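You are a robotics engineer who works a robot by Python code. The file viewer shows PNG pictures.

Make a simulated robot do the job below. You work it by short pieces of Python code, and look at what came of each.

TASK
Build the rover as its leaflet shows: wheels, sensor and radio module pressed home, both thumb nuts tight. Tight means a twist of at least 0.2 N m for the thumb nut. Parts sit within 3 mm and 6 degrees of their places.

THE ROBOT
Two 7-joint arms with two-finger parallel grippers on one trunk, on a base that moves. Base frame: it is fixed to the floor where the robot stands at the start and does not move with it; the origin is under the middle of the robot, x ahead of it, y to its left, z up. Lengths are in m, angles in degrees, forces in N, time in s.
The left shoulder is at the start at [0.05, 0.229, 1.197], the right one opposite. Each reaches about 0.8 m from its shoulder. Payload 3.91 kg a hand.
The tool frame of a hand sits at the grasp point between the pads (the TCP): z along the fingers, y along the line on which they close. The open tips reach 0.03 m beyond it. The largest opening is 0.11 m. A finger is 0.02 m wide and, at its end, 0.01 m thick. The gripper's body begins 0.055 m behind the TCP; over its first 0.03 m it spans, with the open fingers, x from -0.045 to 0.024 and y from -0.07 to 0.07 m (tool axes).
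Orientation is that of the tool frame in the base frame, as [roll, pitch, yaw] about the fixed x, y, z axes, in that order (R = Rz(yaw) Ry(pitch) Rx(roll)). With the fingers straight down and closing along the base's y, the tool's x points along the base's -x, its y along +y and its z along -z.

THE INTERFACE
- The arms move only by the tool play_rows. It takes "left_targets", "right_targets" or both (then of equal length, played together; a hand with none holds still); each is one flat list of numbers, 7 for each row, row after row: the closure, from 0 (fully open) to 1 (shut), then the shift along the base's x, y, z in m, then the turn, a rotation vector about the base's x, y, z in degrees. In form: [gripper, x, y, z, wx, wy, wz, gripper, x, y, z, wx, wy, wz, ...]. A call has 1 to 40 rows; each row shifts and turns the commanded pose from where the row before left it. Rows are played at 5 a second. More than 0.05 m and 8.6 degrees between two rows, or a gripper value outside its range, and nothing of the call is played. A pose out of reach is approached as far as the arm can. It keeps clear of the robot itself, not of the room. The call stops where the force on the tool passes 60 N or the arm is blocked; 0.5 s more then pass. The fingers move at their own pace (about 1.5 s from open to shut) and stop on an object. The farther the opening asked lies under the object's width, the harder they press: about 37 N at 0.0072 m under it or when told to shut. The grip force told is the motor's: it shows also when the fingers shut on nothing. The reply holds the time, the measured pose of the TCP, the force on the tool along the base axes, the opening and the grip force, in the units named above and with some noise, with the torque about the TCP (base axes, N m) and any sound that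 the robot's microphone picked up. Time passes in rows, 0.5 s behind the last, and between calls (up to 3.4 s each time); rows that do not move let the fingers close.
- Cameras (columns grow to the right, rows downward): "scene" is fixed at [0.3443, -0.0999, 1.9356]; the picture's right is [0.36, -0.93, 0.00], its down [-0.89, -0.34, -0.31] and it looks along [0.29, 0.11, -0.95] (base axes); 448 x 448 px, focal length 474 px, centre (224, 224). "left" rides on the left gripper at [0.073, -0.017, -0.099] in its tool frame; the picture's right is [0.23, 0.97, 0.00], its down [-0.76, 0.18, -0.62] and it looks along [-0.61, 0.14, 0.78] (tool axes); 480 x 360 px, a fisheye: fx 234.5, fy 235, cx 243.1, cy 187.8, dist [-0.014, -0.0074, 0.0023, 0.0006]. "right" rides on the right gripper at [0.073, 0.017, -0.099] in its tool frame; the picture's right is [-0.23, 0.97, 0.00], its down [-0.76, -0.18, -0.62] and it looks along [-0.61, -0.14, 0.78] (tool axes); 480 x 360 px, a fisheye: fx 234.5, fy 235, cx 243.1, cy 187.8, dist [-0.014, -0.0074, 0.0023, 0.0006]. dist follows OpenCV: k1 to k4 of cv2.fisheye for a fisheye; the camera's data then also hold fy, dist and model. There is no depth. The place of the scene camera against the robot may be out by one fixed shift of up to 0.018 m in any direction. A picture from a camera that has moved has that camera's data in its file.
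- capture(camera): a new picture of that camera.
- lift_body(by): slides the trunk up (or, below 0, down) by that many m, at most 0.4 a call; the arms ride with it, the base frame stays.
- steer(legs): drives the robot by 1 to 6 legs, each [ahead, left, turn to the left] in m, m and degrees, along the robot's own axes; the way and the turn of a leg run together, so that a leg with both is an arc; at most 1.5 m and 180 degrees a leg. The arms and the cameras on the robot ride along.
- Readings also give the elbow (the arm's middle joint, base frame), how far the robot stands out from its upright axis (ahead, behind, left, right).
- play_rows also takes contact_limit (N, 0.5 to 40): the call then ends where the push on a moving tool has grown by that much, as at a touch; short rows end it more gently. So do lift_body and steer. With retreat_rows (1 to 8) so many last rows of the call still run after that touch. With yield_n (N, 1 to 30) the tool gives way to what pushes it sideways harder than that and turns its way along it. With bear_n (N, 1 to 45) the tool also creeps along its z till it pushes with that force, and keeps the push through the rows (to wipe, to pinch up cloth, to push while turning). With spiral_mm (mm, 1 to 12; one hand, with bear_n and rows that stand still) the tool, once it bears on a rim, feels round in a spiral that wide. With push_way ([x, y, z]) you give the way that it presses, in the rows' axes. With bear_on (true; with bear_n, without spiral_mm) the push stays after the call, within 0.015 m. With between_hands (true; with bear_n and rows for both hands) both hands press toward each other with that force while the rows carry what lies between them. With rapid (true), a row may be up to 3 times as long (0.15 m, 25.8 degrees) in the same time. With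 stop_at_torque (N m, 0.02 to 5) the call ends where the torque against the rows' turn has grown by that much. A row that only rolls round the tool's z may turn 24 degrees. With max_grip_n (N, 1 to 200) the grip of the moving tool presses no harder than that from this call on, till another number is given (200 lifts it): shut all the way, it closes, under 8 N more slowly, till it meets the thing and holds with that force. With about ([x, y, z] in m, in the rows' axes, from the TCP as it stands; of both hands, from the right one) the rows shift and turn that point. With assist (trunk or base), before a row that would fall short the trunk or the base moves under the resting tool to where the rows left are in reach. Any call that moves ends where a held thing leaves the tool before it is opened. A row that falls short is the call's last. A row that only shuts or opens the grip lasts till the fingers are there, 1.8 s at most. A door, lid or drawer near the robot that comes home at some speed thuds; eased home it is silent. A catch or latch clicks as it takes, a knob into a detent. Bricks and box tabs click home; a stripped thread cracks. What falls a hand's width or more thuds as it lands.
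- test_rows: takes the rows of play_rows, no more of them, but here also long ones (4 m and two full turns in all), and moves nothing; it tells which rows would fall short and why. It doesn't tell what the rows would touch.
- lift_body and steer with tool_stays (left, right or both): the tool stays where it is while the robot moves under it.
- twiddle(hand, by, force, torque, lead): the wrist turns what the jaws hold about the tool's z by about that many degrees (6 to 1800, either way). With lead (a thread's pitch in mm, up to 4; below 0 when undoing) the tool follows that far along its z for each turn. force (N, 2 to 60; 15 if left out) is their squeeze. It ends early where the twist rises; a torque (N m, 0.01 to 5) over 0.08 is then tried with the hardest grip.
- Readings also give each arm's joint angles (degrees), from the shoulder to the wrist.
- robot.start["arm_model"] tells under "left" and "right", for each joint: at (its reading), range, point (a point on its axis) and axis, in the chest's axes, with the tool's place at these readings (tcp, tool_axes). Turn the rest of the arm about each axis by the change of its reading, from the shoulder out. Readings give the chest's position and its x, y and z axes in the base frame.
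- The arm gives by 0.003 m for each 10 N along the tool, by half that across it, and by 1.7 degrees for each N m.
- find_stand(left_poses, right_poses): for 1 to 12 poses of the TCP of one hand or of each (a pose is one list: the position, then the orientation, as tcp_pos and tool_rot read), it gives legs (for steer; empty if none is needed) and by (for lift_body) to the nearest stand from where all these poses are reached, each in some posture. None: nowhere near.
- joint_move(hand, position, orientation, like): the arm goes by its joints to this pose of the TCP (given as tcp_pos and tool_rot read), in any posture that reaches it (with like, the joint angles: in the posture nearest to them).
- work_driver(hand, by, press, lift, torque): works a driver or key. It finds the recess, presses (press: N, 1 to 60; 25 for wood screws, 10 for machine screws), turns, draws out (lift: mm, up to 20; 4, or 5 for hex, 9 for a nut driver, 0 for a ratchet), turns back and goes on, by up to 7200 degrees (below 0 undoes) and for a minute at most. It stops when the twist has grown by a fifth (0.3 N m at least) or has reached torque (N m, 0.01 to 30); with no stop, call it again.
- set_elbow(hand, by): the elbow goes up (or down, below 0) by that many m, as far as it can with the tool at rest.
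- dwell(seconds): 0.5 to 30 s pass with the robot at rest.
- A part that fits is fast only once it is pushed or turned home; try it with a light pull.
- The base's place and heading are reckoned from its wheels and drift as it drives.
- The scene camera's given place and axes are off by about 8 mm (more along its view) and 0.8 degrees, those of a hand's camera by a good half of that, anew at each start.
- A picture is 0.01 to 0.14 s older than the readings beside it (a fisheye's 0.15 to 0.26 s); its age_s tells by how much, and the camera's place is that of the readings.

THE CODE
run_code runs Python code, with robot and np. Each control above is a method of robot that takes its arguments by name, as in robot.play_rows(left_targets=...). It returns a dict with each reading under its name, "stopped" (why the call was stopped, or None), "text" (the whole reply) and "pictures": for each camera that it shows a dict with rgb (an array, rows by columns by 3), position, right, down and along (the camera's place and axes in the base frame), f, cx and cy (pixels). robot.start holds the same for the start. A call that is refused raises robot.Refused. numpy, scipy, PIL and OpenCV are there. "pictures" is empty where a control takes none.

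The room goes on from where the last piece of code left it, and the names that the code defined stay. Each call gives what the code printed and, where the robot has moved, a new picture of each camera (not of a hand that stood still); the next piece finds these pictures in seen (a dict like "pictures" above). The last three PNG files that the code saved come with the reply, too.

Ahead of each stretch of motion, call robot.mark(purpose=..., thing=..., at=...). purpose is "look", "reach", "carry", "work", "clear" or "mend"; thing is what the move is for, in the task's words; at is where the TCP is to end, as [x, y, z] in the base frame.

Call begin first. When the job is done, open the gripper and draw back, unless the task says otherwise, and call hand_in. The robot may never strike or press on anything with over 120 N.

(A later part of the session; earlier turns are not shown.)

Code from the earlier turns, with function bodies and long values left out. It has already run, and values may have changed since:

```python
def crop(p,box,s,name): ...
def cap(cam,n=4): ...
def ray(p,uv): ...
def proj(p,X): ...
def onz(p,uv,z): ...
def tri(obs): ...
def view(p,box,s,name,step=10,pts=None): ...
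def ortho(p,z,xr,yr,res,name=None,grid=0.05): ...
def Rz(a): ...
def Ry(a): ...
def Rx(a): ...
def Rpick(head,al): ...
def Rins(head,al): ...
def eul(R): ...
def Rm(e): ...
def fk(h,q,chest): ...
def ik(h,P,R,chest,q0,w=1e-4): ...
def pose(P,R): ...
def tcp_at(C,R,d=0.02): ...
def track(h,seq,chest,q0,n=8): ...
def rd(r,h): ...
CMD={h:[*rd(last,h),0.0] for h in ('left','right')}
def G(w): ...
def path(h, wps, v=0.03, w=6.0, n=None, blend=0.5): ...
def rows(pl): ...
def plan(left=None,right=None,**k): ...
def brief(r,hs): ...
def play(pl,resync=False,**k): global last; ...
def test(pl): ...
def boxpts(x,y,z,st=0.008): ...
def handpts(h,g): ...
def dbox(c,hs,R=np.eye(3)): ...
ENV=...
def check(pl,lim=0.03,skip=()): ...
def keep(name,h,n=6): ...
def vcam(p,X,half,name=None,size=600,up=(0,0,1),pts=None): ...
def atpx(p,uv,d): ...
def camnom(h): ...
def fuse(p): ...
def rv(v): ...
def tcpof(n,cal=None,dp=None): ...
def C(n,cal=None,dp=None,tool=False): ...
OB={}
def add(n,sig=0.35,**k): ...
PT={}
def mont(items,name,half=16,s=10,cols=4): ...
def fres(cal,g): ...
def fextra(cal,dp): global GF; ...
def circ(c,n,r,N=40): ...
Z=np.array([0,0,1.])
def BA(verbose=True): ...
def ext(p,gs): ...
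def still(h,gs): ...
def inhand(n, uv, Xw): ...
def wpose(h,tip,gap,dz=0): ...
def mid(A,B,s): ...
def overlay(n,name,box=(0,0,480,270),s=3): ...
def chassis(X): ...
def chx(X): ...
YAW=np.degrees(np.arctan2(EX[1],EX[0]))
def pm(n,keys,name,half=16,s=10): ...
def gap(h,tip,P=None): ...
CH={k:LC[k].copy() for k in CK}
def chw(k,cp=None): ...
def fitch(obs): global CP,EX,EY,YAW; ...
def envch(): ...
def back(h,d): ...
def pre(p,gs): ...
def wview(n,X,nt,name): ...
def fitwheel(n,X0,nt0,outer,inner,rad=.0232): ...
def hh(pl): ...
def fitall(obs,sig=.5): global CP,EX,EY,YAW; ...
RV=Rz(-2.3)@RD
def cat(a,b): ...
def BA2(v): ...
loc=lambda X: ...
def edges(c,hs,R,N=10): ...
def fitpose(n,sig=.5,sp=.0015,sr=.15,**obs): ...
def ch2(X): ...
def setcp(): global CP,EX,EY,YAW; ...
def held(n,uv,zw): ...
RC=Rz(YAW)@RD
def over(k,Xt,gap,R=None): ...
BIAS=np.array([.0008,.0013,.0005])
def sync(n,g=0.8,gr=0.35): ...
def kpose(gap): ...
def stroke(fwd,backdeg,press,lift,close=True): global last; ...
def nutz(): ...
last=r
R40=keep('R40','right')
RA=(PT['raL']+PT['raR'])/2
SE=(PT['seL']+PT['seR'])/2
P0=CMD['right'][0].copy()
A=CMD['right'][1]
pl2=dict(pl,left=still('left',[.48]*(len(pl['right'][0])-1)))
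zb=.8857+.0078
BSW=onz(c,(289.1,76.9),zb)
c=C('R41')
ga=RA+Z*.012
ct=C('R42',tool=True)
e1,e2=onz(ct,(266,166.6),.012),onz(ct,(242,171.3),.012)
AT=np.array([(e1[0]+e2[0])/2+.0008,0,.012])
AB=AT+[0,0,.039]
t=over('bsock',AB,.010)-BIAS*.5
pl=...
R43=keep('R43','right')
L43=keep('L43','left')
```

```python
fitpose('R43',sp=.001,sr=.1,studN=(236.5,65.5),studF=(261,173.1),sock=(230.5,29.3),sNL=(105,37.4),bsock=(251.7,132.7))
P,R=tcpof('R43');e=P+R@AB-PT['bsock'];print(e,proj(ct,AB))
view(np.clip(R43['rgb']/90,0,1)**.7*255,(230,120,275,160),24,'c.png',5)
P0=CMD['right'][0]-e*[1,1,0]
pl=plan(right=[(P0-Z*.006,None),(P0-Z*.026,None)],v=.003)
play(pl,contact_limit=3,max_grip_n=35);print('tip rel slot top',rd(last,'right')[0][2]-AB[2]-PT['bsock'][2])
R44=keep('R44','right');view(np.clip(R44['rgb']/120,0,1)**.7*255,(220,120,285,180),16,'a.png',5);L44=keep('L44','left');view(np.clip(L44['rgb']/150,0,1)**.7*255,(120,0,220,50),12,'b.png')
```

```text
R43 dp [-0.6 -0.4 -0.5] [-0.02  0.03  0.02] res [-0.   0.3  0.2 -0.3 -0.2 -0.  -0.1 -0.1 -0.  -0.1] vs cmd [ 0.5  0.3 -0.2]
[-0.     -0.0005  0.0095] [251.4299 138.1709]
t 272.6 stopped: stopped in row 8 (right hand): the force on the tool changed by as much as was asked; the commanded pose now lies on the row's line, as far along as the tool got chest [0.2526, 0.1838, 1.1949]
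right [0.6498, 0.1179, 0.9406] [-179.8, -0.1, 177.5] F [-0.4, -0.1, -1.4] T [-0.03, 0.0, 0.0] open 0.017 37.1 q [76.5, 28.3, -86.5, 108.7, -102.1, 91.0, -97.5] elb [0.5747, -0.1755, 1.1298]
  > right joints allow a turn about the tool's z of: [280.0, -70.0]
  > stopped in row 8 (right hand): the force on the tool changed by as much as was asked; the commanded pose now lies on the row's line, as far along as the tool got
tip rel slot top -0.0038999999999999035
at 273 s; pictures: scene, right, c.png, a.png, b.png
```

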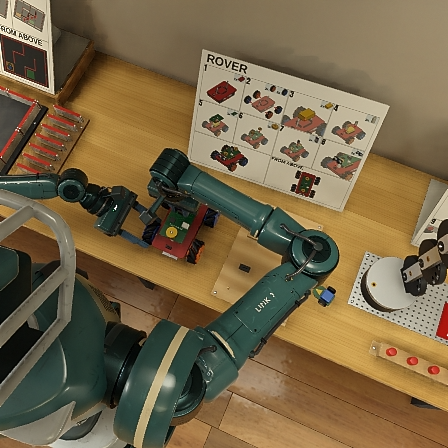

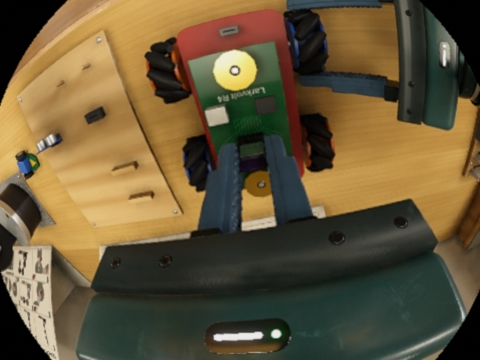

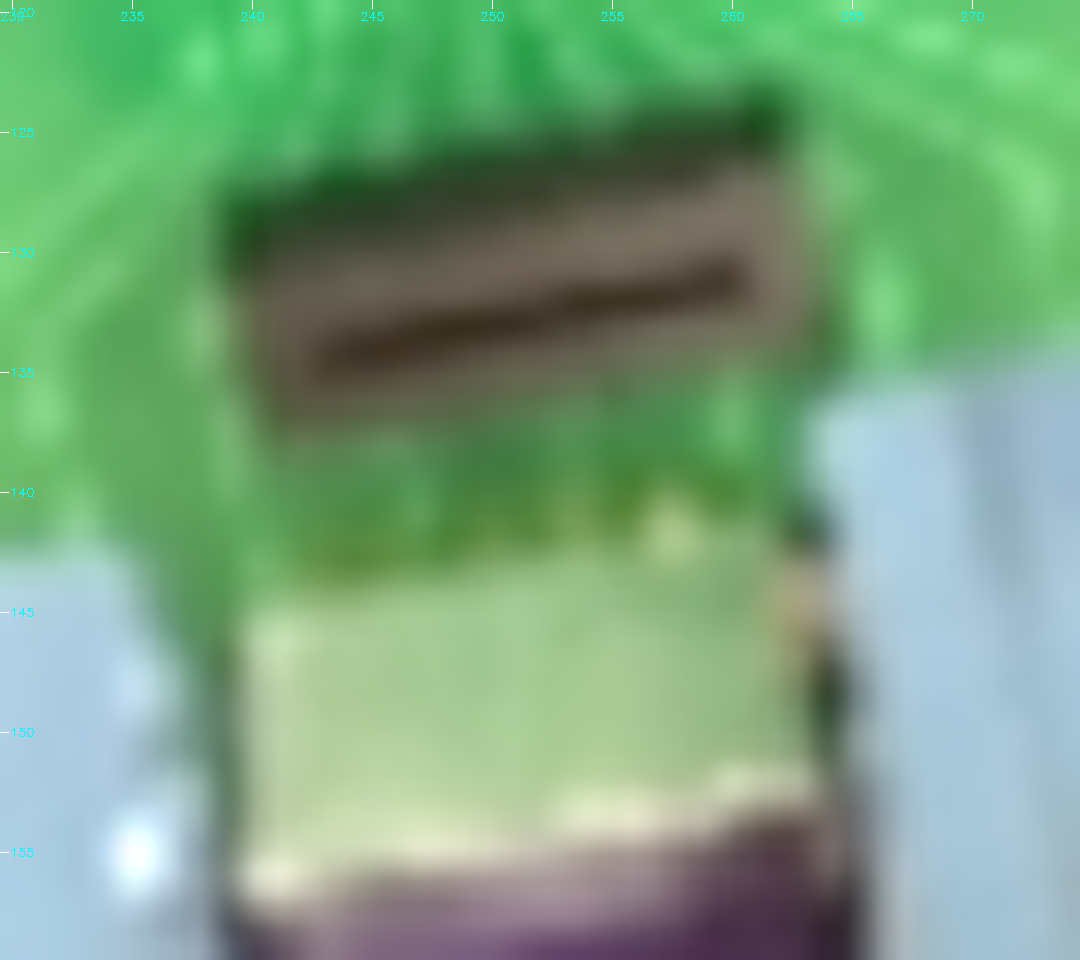

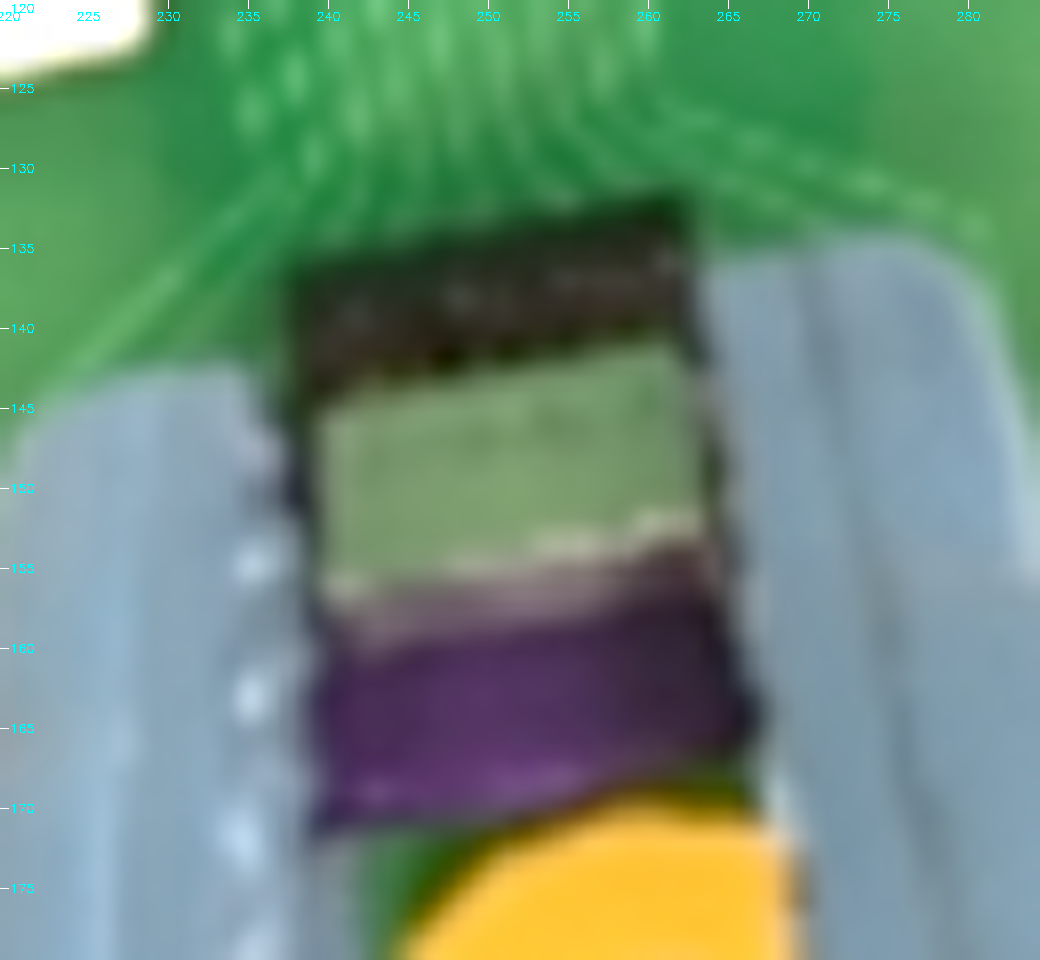

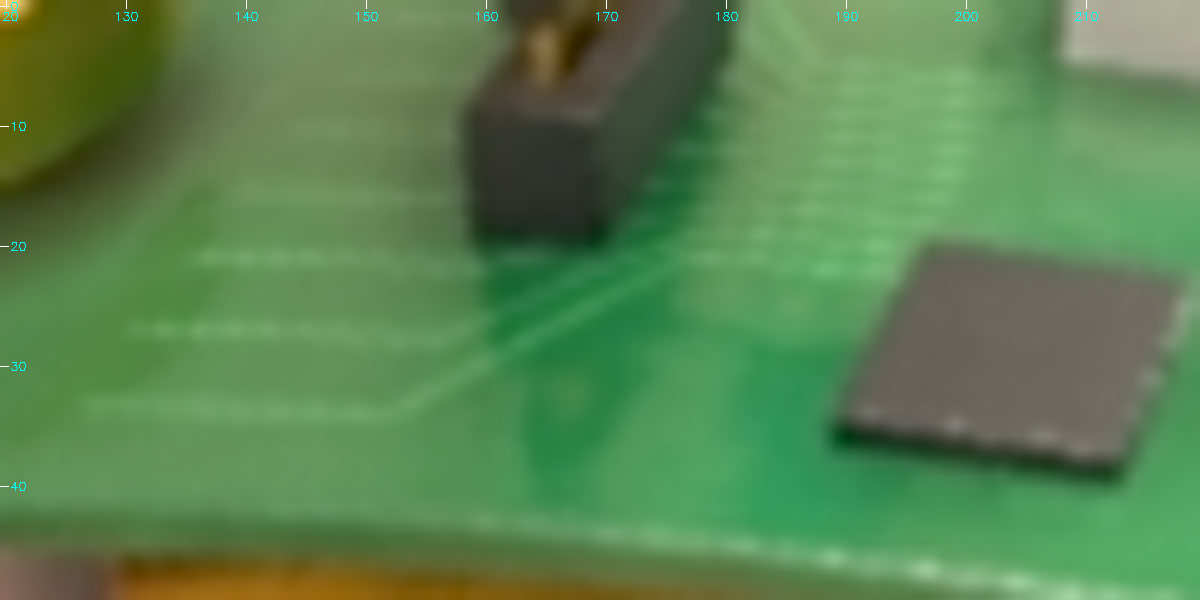

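```python
robot.mark(purpose='work',thing='radio module',at=(CMD['right'][0]-Z*.005).tolist())
r=play({'right':still('right',[1]*6)},resync=True,bear_n=18,spiral_mm=1.5)
R45=keep('R45','right');view(np.clip(R45['rgb']/120,0,1)**.7*255,(220,120,285,180),16,'a.png',5);L45=keep('L45','left');view(np.clip(L45['rgb']/150,0,1)**.7*255,(120,0,220,50),12,'b.png')
```

```text
t 275.6 stopped: stopped in row 6 (right hand): it sank and bears again, or is held from two sides; the commanded pose is now the measured one chest [0.2523, 0.1837, 1.1947]
right [0.6493, 0.1194, 0.9368] [179.9, 0.1, 177.6] F [-1.6, -1.5, 1.9] T [-0.07, 0.12, 0.02] open 0.017 37.1 q [76.1, 28.4, -86.8, 108.6, -102.8, 90.5, -97.6] elb [0.5765, -0.1735, 1.1248]
  > left_mean force: [0.92, 0.03, -0.64]
  > right_mean force: [-0.71, -1.4, 8.61]
  > right joints allow a turn about the tool's z of: [280.0, -70.0]
  > the right tool went since the first touch: [0.0001, -0.0004, -0.0032]
  > heard: snap
  > stopped in row 6 (right hand): it sank and bears again, or is held from two sides; the commanded pose is now the measured one
at 276 s; pictures: scene, right, a.png, b.png
```

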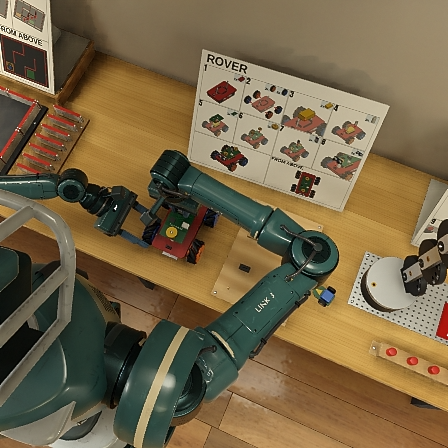

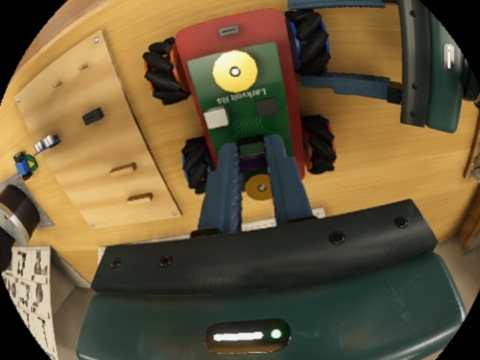

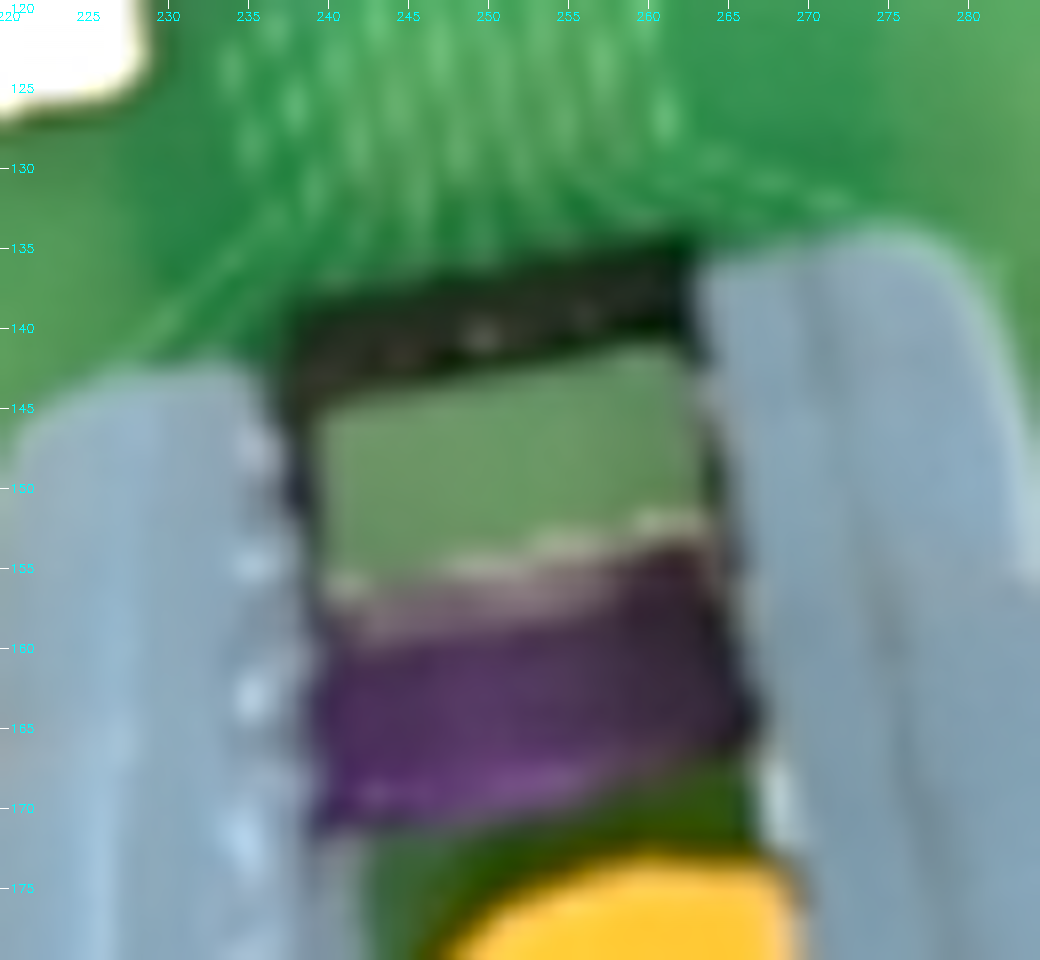

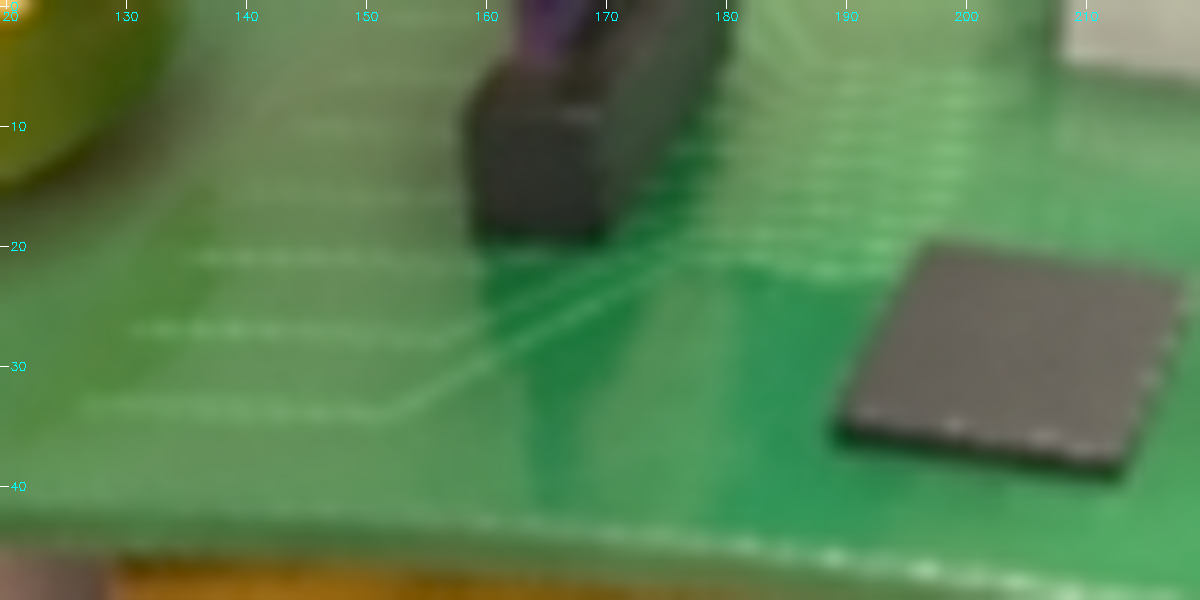

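```python
pl=plan(right=[(CMD['right'][0]+Z*.0013,None)],n=2);pl['right']=ext(pl['right'],[1]*3)
r=play(pl);L46=keep('L46','left');view(np.clip(L46['rgb']/150,0,1)**.7*255,(120,0,220,50),12,'b.png')
```

```text
t 276.6 stopped: None chest [0.2525, 0.1838, 1.195]
right [0.6492, 0.1194, 0.9368] [179.8, 0.2, 177.6] F [-0.5, -0.5, -0.9] T [-0.03, 0.05, 0.0] open 0.017 37.1 q [76.0, 28.5, -86.9, 108.8, -103.0, 90.4, -97.5] elb [0.5767, -0.1735, 1.129]
  > left_mean force: [0.33, 0.33, -0.27]
  > right_mean force: [-0.36, -0.13, -0.5]
  > right joints allow a turn about the tool's z of: [280.0, -70.0]
  err mm [-0.1  0.  -1.3] deg [ 0.1 -0.1  0. ]
at 277 s; pictures: scene, b.png
```

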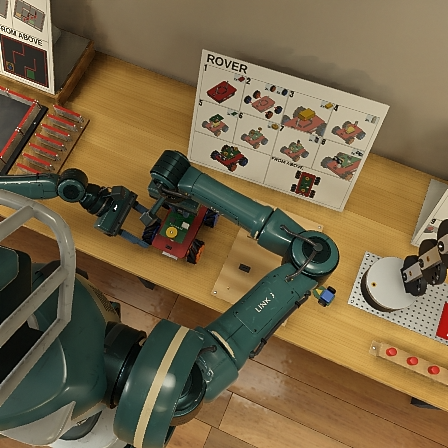

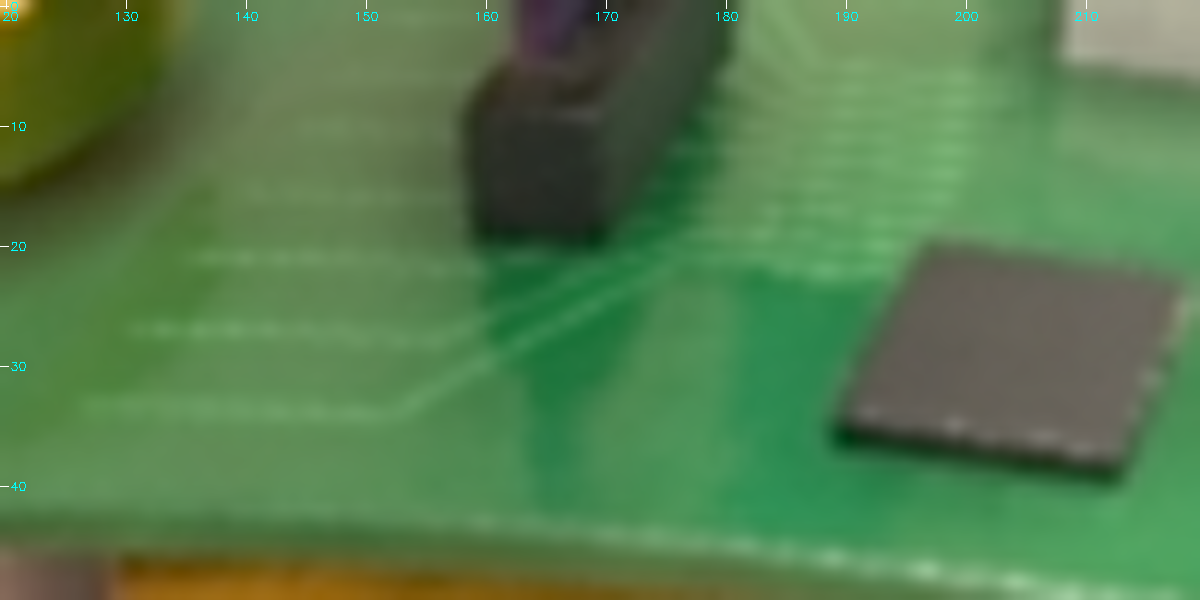

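```python
pl=plan(right=[(CMD['right'][0]+Z*.0013,None)],n=2);pl['right']=ext(pl['right'],[1]*3)
r=play(pl);L46=keep('L46','left');view(np.clip(L46['rgb']/150,0,1)**.7*255,(120,0,220,50),12,'b.png')
```

```text
t 277.7 stopped: None chest [0.2528, 0.1838, 1.195]
right [0.6492, 0.1193, 0.9372] [179.8, 0.3, 177.6] F [-1.5, 0.5, -4.1] T [0.02, 0.01, -0.06] open 0.017 36.8 q [76.1, 28.6, -86.8, 108.9, -102.9, 90.4, -97.5] elb [0.5775, -0.1755, 1.1273]
  > left_mean force: [-0.53, -0.35, -0.36]
  > right_mean force: [0.14, 0.46, -4.82]
  > right joints allow a turn about the tool's z of: [280.0, -70.0]
  err mm [-0.1 -0.1 -2.2] deg [ 0.09 -0.2   0.  ]
at 278 s; pictures: scene, b.png
```

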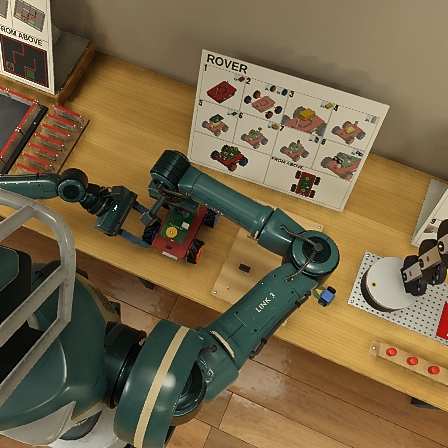

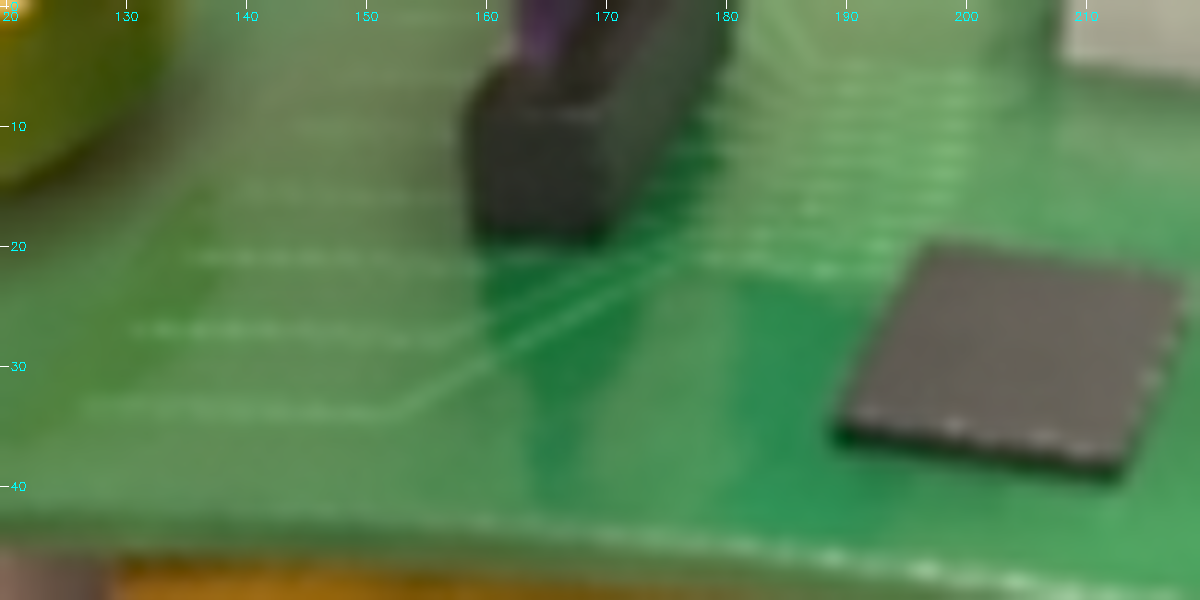

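```python
CMD['right'][0]=CMD['right'][0]-[.0003,.001,.001];P0=CMD['right'][0].copy()
p1=plan(right=[(P0-Z*.0012,None,1)],n=1)['right'];CMD['right']=[p1[0][-1],p1[1][-1],G(.034)]
ge=np.r_[SE[:2]-[.003,0],.8365+.014]
p2=plan(right=[(P0+Z*.035,RC),([.61,-.08,.94],RV,G(.06)),(ge+Z*.045+BIAS*.5,RV),(ge+Z*.024+BIAS*.5,RV,None,1.5)])['right']
pl={'right':ext(cat(p1,pre(p2,[G(.034)]*2)),[G(.06)]*2)}
robot.mark(purpose='reach',thing='sensor',at=ge.tolist())
play(pl);R47=keep('R47','right');overlay('R47','a.png',(190,100,320,190),10);pm('R47',['sNR','sNL','seR','seL'],'b.png',20,8)
```

```text
t 282.2 stopped: None chest [0.2525, 0.1838, 1.195]
right [0.5978, -0.1477, 0.8743] [180.0, 0.2, 177.7] F [0.8, 0.0, 0.1] T [-0.02, 0.0, -0.02] open 0.0596 0.1 q [64.1, 76.6, -87.8, 120.3, -107.3, 73.3, -131.4] elb [0.3868, -0.3415, 1.1563]
  > left_mean force: [0.26, -0.1, -0.48]
  > right_mean force: [0.03, 0.46, 0.17]
  > right joints allow a turn about the tool's z of: [300.0, -40.0]
  err mm [ 0.2  0.8 -0.5] deg [-0.01 -0.2  -0.  ]
R47 {'bNR': (222.5, 185.1), 'bNL': (262.2, 176.8), 'seR': (219.3, 155.6), 'seL': (282.7, 143.8)}
R47 {'sNR': [168.0, 41.2], 'sNL': [393.2, 12.4], 'seR': [219.3, 155.6], 'seL': [282.7, 143.8]} pose err [ 0.4  0.9 -0.4]
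at 282 s; pictures: scene, right, a.png, b.png
```

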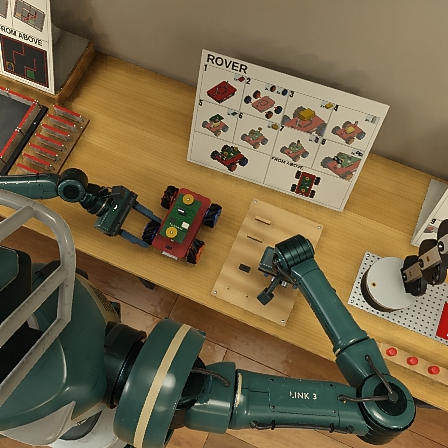

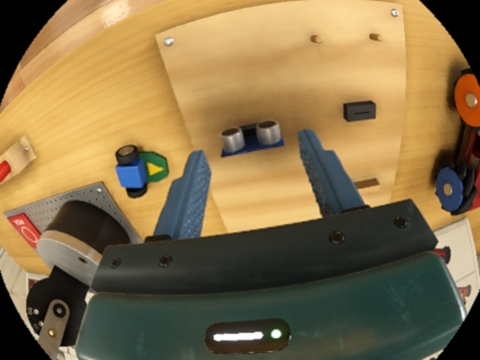

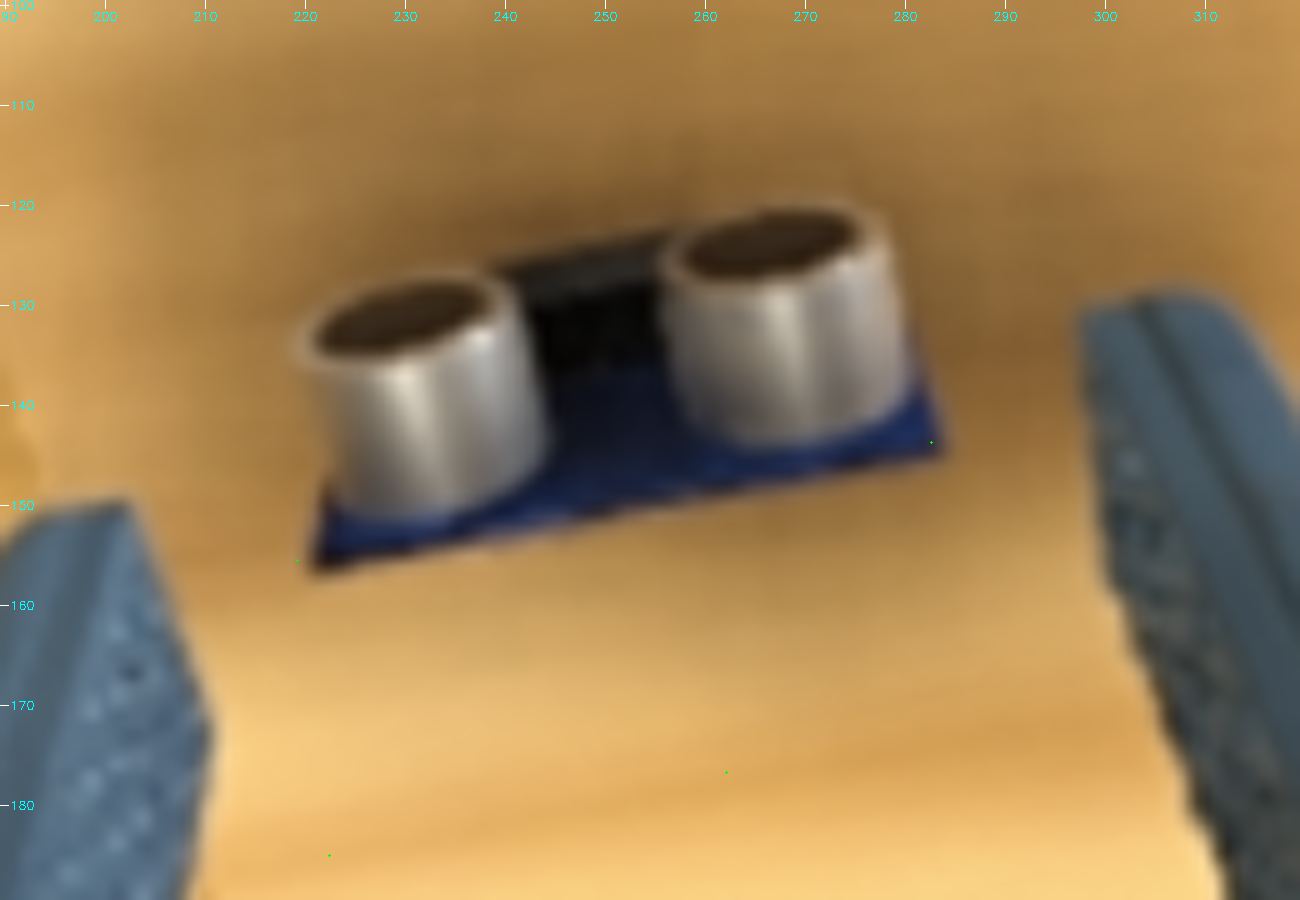

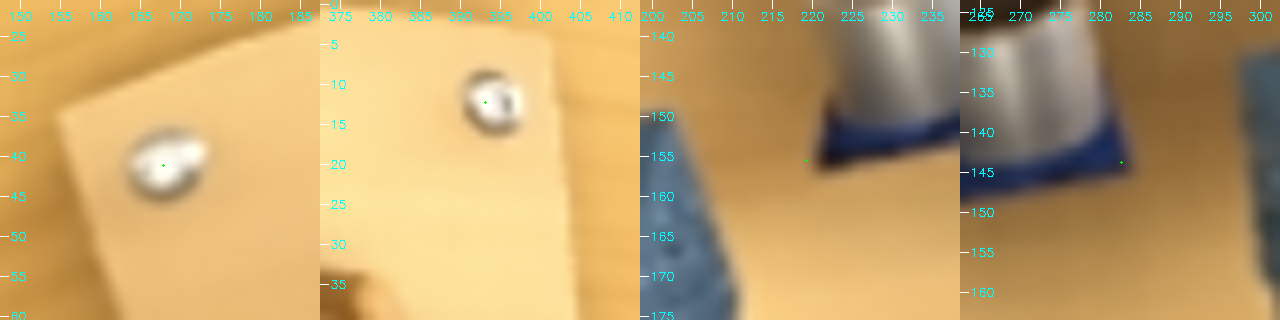

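```python
fitpose('R47',sp=.001,sr=.1,sNR=(168.3,41.3),sNL=(394.3,12.5),seR=(220.3,156.2),seL=(284,144.1));sync('R47',.6)
pl=plan(right=[(ge+Z*.012,RV),(ge,RV)],v=.01);pl['right']=ext(pl['right'],[G(.06),1,1,1])
play(pl,max_grip_n=25);R48=keep('R48','right');overlay('R48','a.png',(195,110,315,190),11)
```

```text
R47 dp [-0.2 -0.6 -0.6] [ 0.01 -0.01 -0.03] res [ 0.2 -0.1 -0.   0.  -0.1 -0.1 -0.2  0.2] vs cmd [ 0.2  0.2 -1.1]
sync R47 [ 0.2  0.2 -1.1] [ 0.02 -0.18 -0.04]
t 284.9 stopped: None chest [0.2526, 0.1839, 1.195]
right [0.5986, -0.1481, 0.8507] [179.8, 0.1, 177.8] F [-0.9, 0.6, 0.3] T [0.03, 0.05, -0.03] open 0.043 21.6 q [61.5, 75.4, -89.0, 118.1, -109.7, 70.0, -131.4] elb [0.3909, -0.339, 1.1499]
  > left_mean force: [0.26, 0.19, -0.13]
  > right_mean force: [0.05, 0.69, -0.12]
  > right joints allow a turn about the tool's z of: [300.0, -40.0]
  err mm [1.4 1.1 0.2] deg [ 0.2  -0.11  0.1 ]
R48 {'seR': (217.1, 175.6), 'seL': (289.3, 163.0)}
at 285 s; pictures: scene, right, a.png
```

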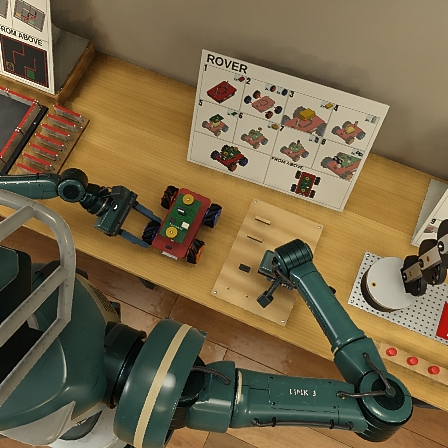

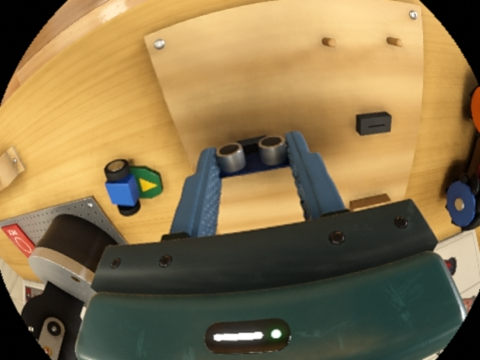

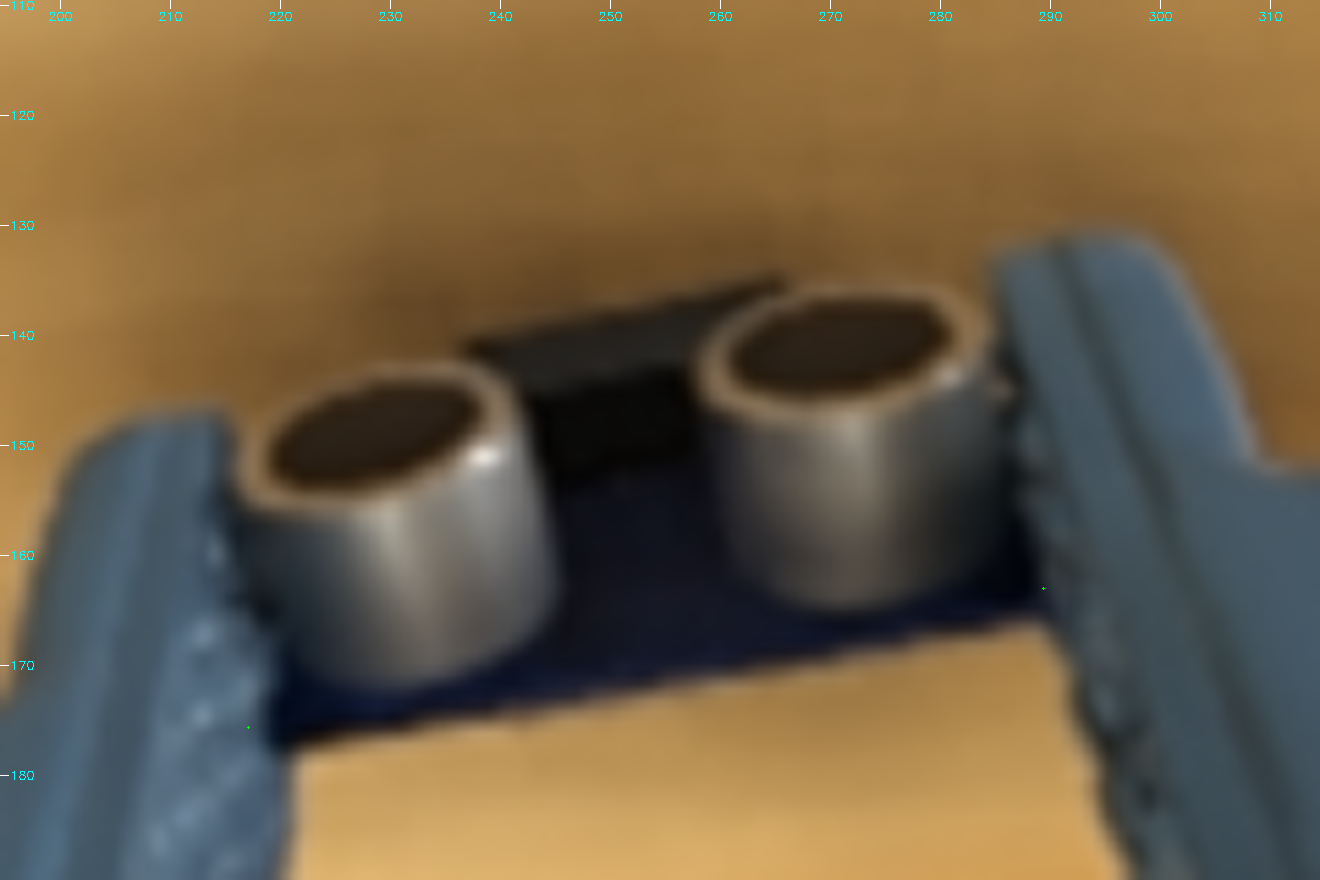

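```python
e1,e2=onz(ct,(288,166.2),.0138),onz(ct,(222,178),.0138);print(e1,e2,'yaw in hand',np.degrees(np.arctan2((e1-e2)[0],(e1-e2)[1])))
ET=np.array([(e1[0]+e2[0])/2+.0008,0,.0138]);EB=ET+[0,0,.0285];print(ET)
t=over('sock',EB,.008)-BIAS*.5
pl=plan(right=[(CMD['right'][0]+Z*.03,RV,None,2),(CMD['right'][0]+Z*.06,RV),([t[0],.03,.945],RC),(t+Z*.025,RC),(t,RC,None,2.5)]);pl['right']=ext(pl['right'],[1,1])
ENV['topboard']=dbox(chw([0,0,.89]),[.058,.03,.01],Rz(YAW));check(pl,.012,skip=('tray','radio'));hh(dict(pl,left=still('left',[.48]*(len(pl['right'][0])-1))))
robot.mark(purpose='carry',thing='sensor',at=over('sock',EB,0).tolist())
play(pl);R49=keep('R49','right');overlay('R49','a.png',(195,110,315,190),11);L49=keep('L49','left');view(np.clip(L49['rgb']/180,0,1)**.8*255,(240,10,370,110),9,'b.png');pm('R49',['sNL','sNR','studN','sock'],'c.png',20,8)
```

```text
[-0.0049  0.0204  0.0138] [-0.0048 -0.0204  0.0138] yaw in hand -0.19988720744895547
[-0.0041  0.      0.0138]
right 20 rows; q [  69.   29.  -88.  123. -110.   93.  -84.] e 0.0 elbow [ 0.564  -0.179   1.0939] {'finger-topboard': (0.0067, 15)}
hand-hand [0.266 0.267 0.27  0.275 0.28  0.269 0.249 0.23  0.204 0.178 0.152 0.126 0.099 0.072 0.047 0.036 0.036 0.036 0.036 0.036 0.036]
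t 289.0 stopped: None chest [0.2525, 0.1838, 1.1948]
right [0.5668, 0.1232, 0.9108] [179.8, 0.1, 177.8] F [0.1, -1.0, -0.2] T [-0.01, 0.0, 0.02] open 0.043 21.2 q [70.4, 29.6, -89.9, 123.4, -109.7, 91.1, -84.0] elb [0.5653, -0.1797, 1.0993]
  > left_mean force: [0.09, -0.27, -0.73]
  > right_mean force: [-0.24, -0.26, -0.35]
  > right joints allow a turn about the tool's z of: [270.0, -90.0]
  err mm [ 0.9  1.6 -0.8] deg [ 0.2  -0.11  0.31]
R49 {'stand': (251.0, 112.9), 'sock': (251.6, 142.3), 'cNL': (308.4, 142.2), 'baseN': (257.6, 165.7), 'cNR': (203.9, 161.6), 'sock2': (251.6, 142.3), 'baseN2': (257.6, 165.7)}
R49 {'sNL': [108.0, 111.6], 'sNR': [28.6, 153.9], 'studN': [261.1, 203.2], 'sock': [251.6, 142.3]} pose err [ 1.1  0.9 -0.4]
at 289 s; pictures: scene, right, a.png, b.png, c.png
```

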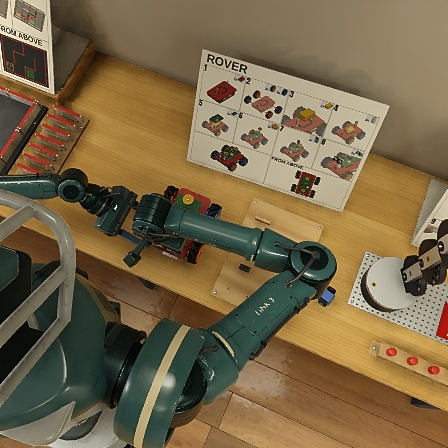

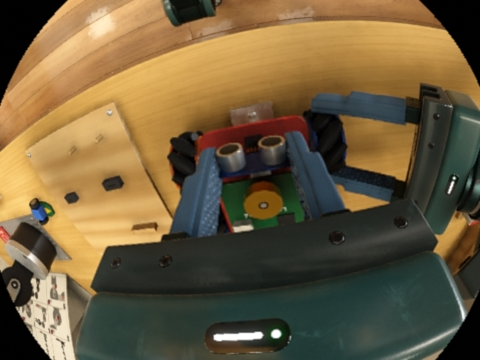

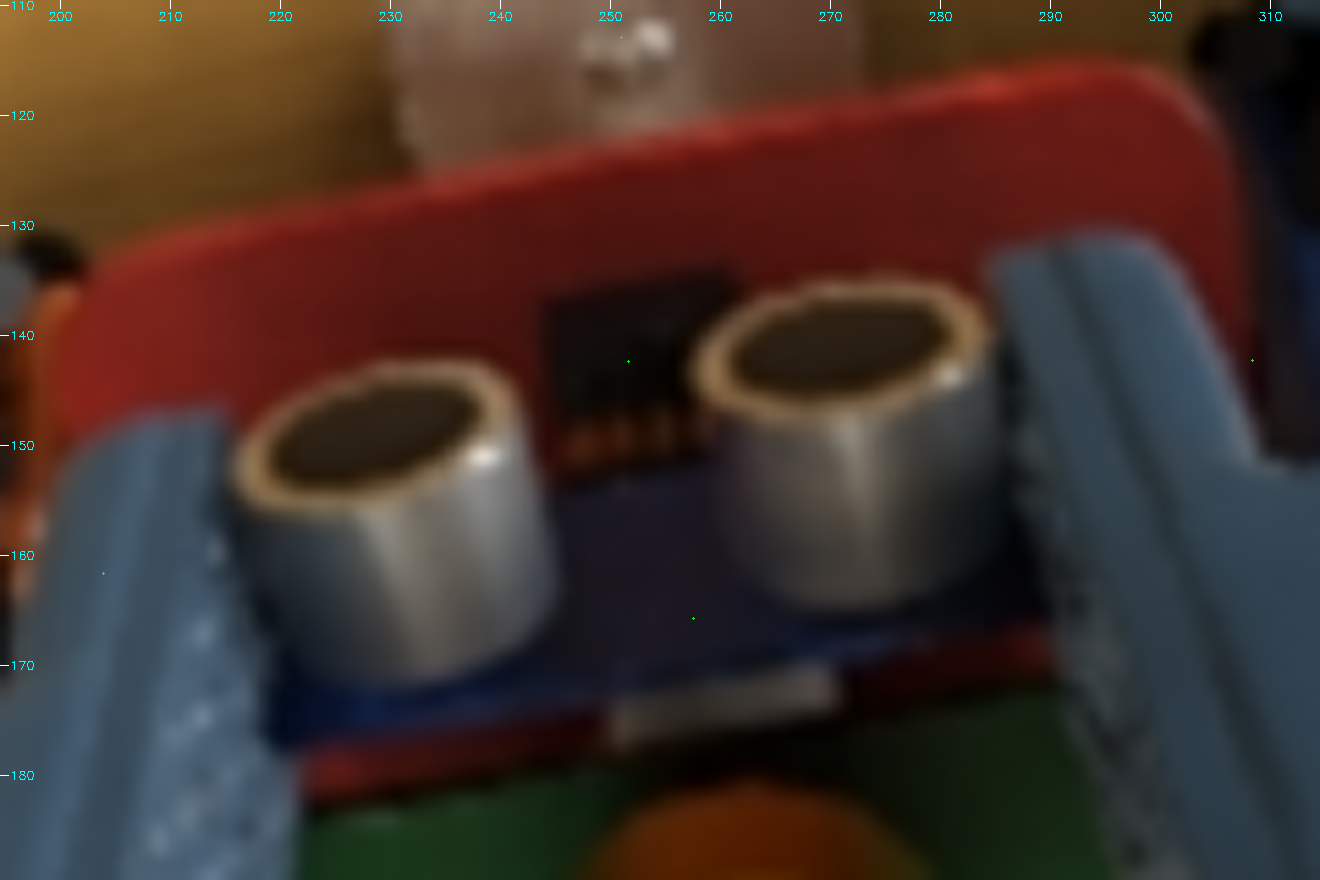

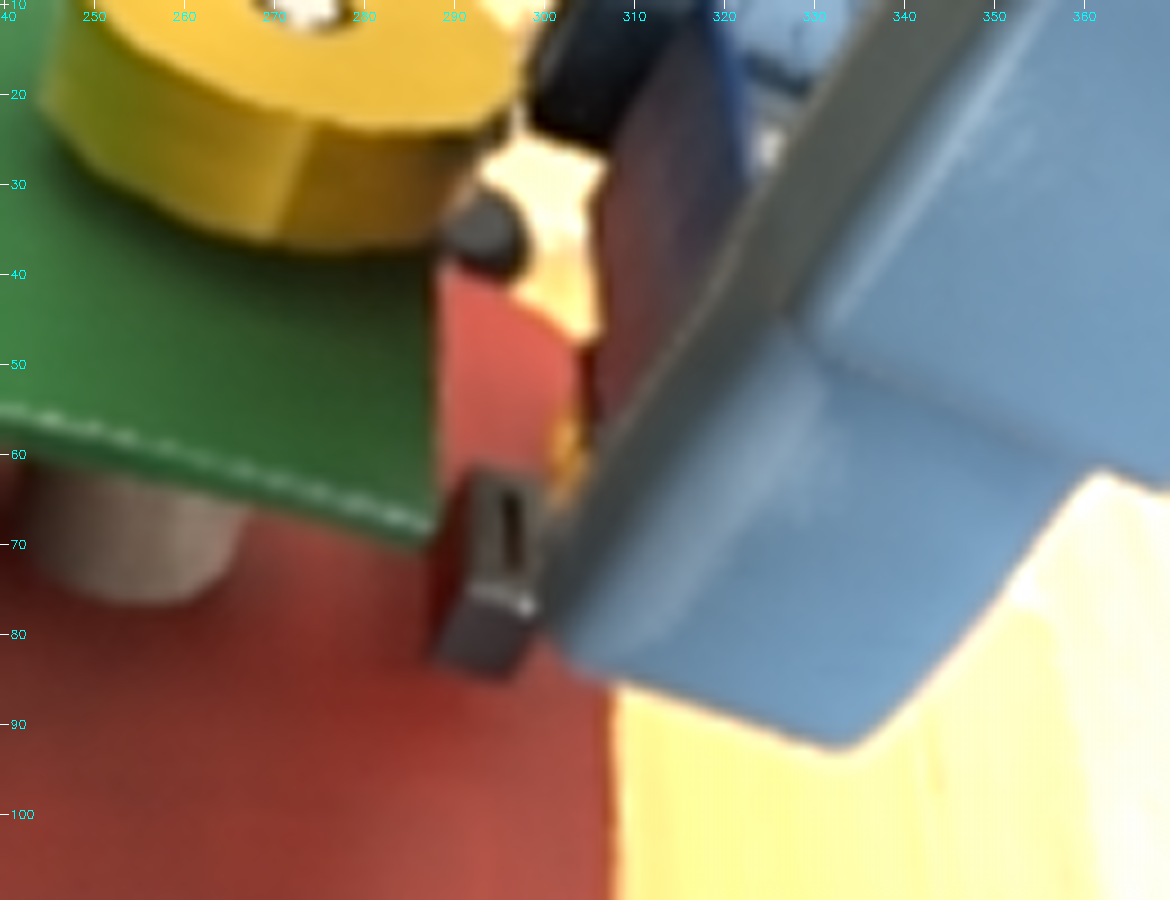

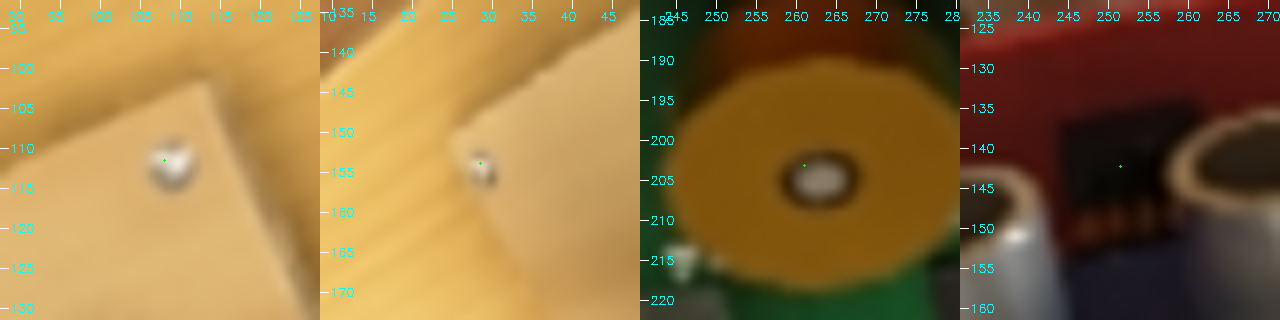

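```python
fitpose('R49',sp=.001,sr=.1,sNL=(109,112.3),sNR=(28.8,154.8),studN=(263,204.9),sock=(253.3,143.5))
P,R=tcpof('R49');print('pin tip pred',proj(ct,EB),'seen (253.3,147.5); left cam',proj(C('L13'),P+R@EB),'seen ~(301.5,62)')
e=P+R@EB-PT['sock'];print(e)
P0=CMD['right'][0]-e*[1,1,0]
pl=plan(right=[(P0-Z*.004,None),(P0-Z*.014,None)],v=.003)
play(pl,contact_limit=3,max_grip_n=35);print('tip rel slot top',rd(last,'right')[0][2]-EB[2]-PT['sock'][2])
L50=keep('L50','left');view(np.clip(L50['rgb']/180,0,1)**.8*255,(265,35,335,100),14,'b.png');R50=keep('R50','right');view(np.clip(R50['rgb']/120,0,1)**.7*255,(220,120,285,180),16,'a.png',5)
```

```text
R49 dp [-1.  -1.  -0.7] [ 0.01  0.01 -0.02] res [-0.2  0.1  0.1 -0.2 -0.1 -0.2 -0.   0.1] vs cmd [ 0.2 -0.1 -1.1]
pin tip pred [252.8107 148.0433] seen (253.3,147.5); left cam [300.1922  61.8258] seen ~(301.5,62)
[-0.0001 -0.0006  0.0066]
t 291.1 stopped: stopped in row 7 (right hand): the force on the tool changed by as much as was asked; the commanded pose now lies on the row's line, as far along as the tool got chest [0.2526, 0.1838, 1.1948]
right [0.5679, 0.1227, 0.899] [180.0, 0.0, 177.4] F [1.3, 2.6, -0.6] T [-0.04, 0.02, 0.04] open 0.0429 36.4 q [69.3, 29.4, -91.0, 122.2, -111.4, 90.1, -84.2] elb [0.5684, -0.1764, 1.092]
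  > right joints allow a turn about the tool's z of: [270.0, -90.0]
  > heard: snap
  > stopped in row 7 (right hand): the force on the tool changed by as much as was asked; the commanded pose now lies on the row's line, as far along as the tool got
tip rel slot top -0.00481464846352897
at 291 s; pictures: scene, right, b.png, a.png
```

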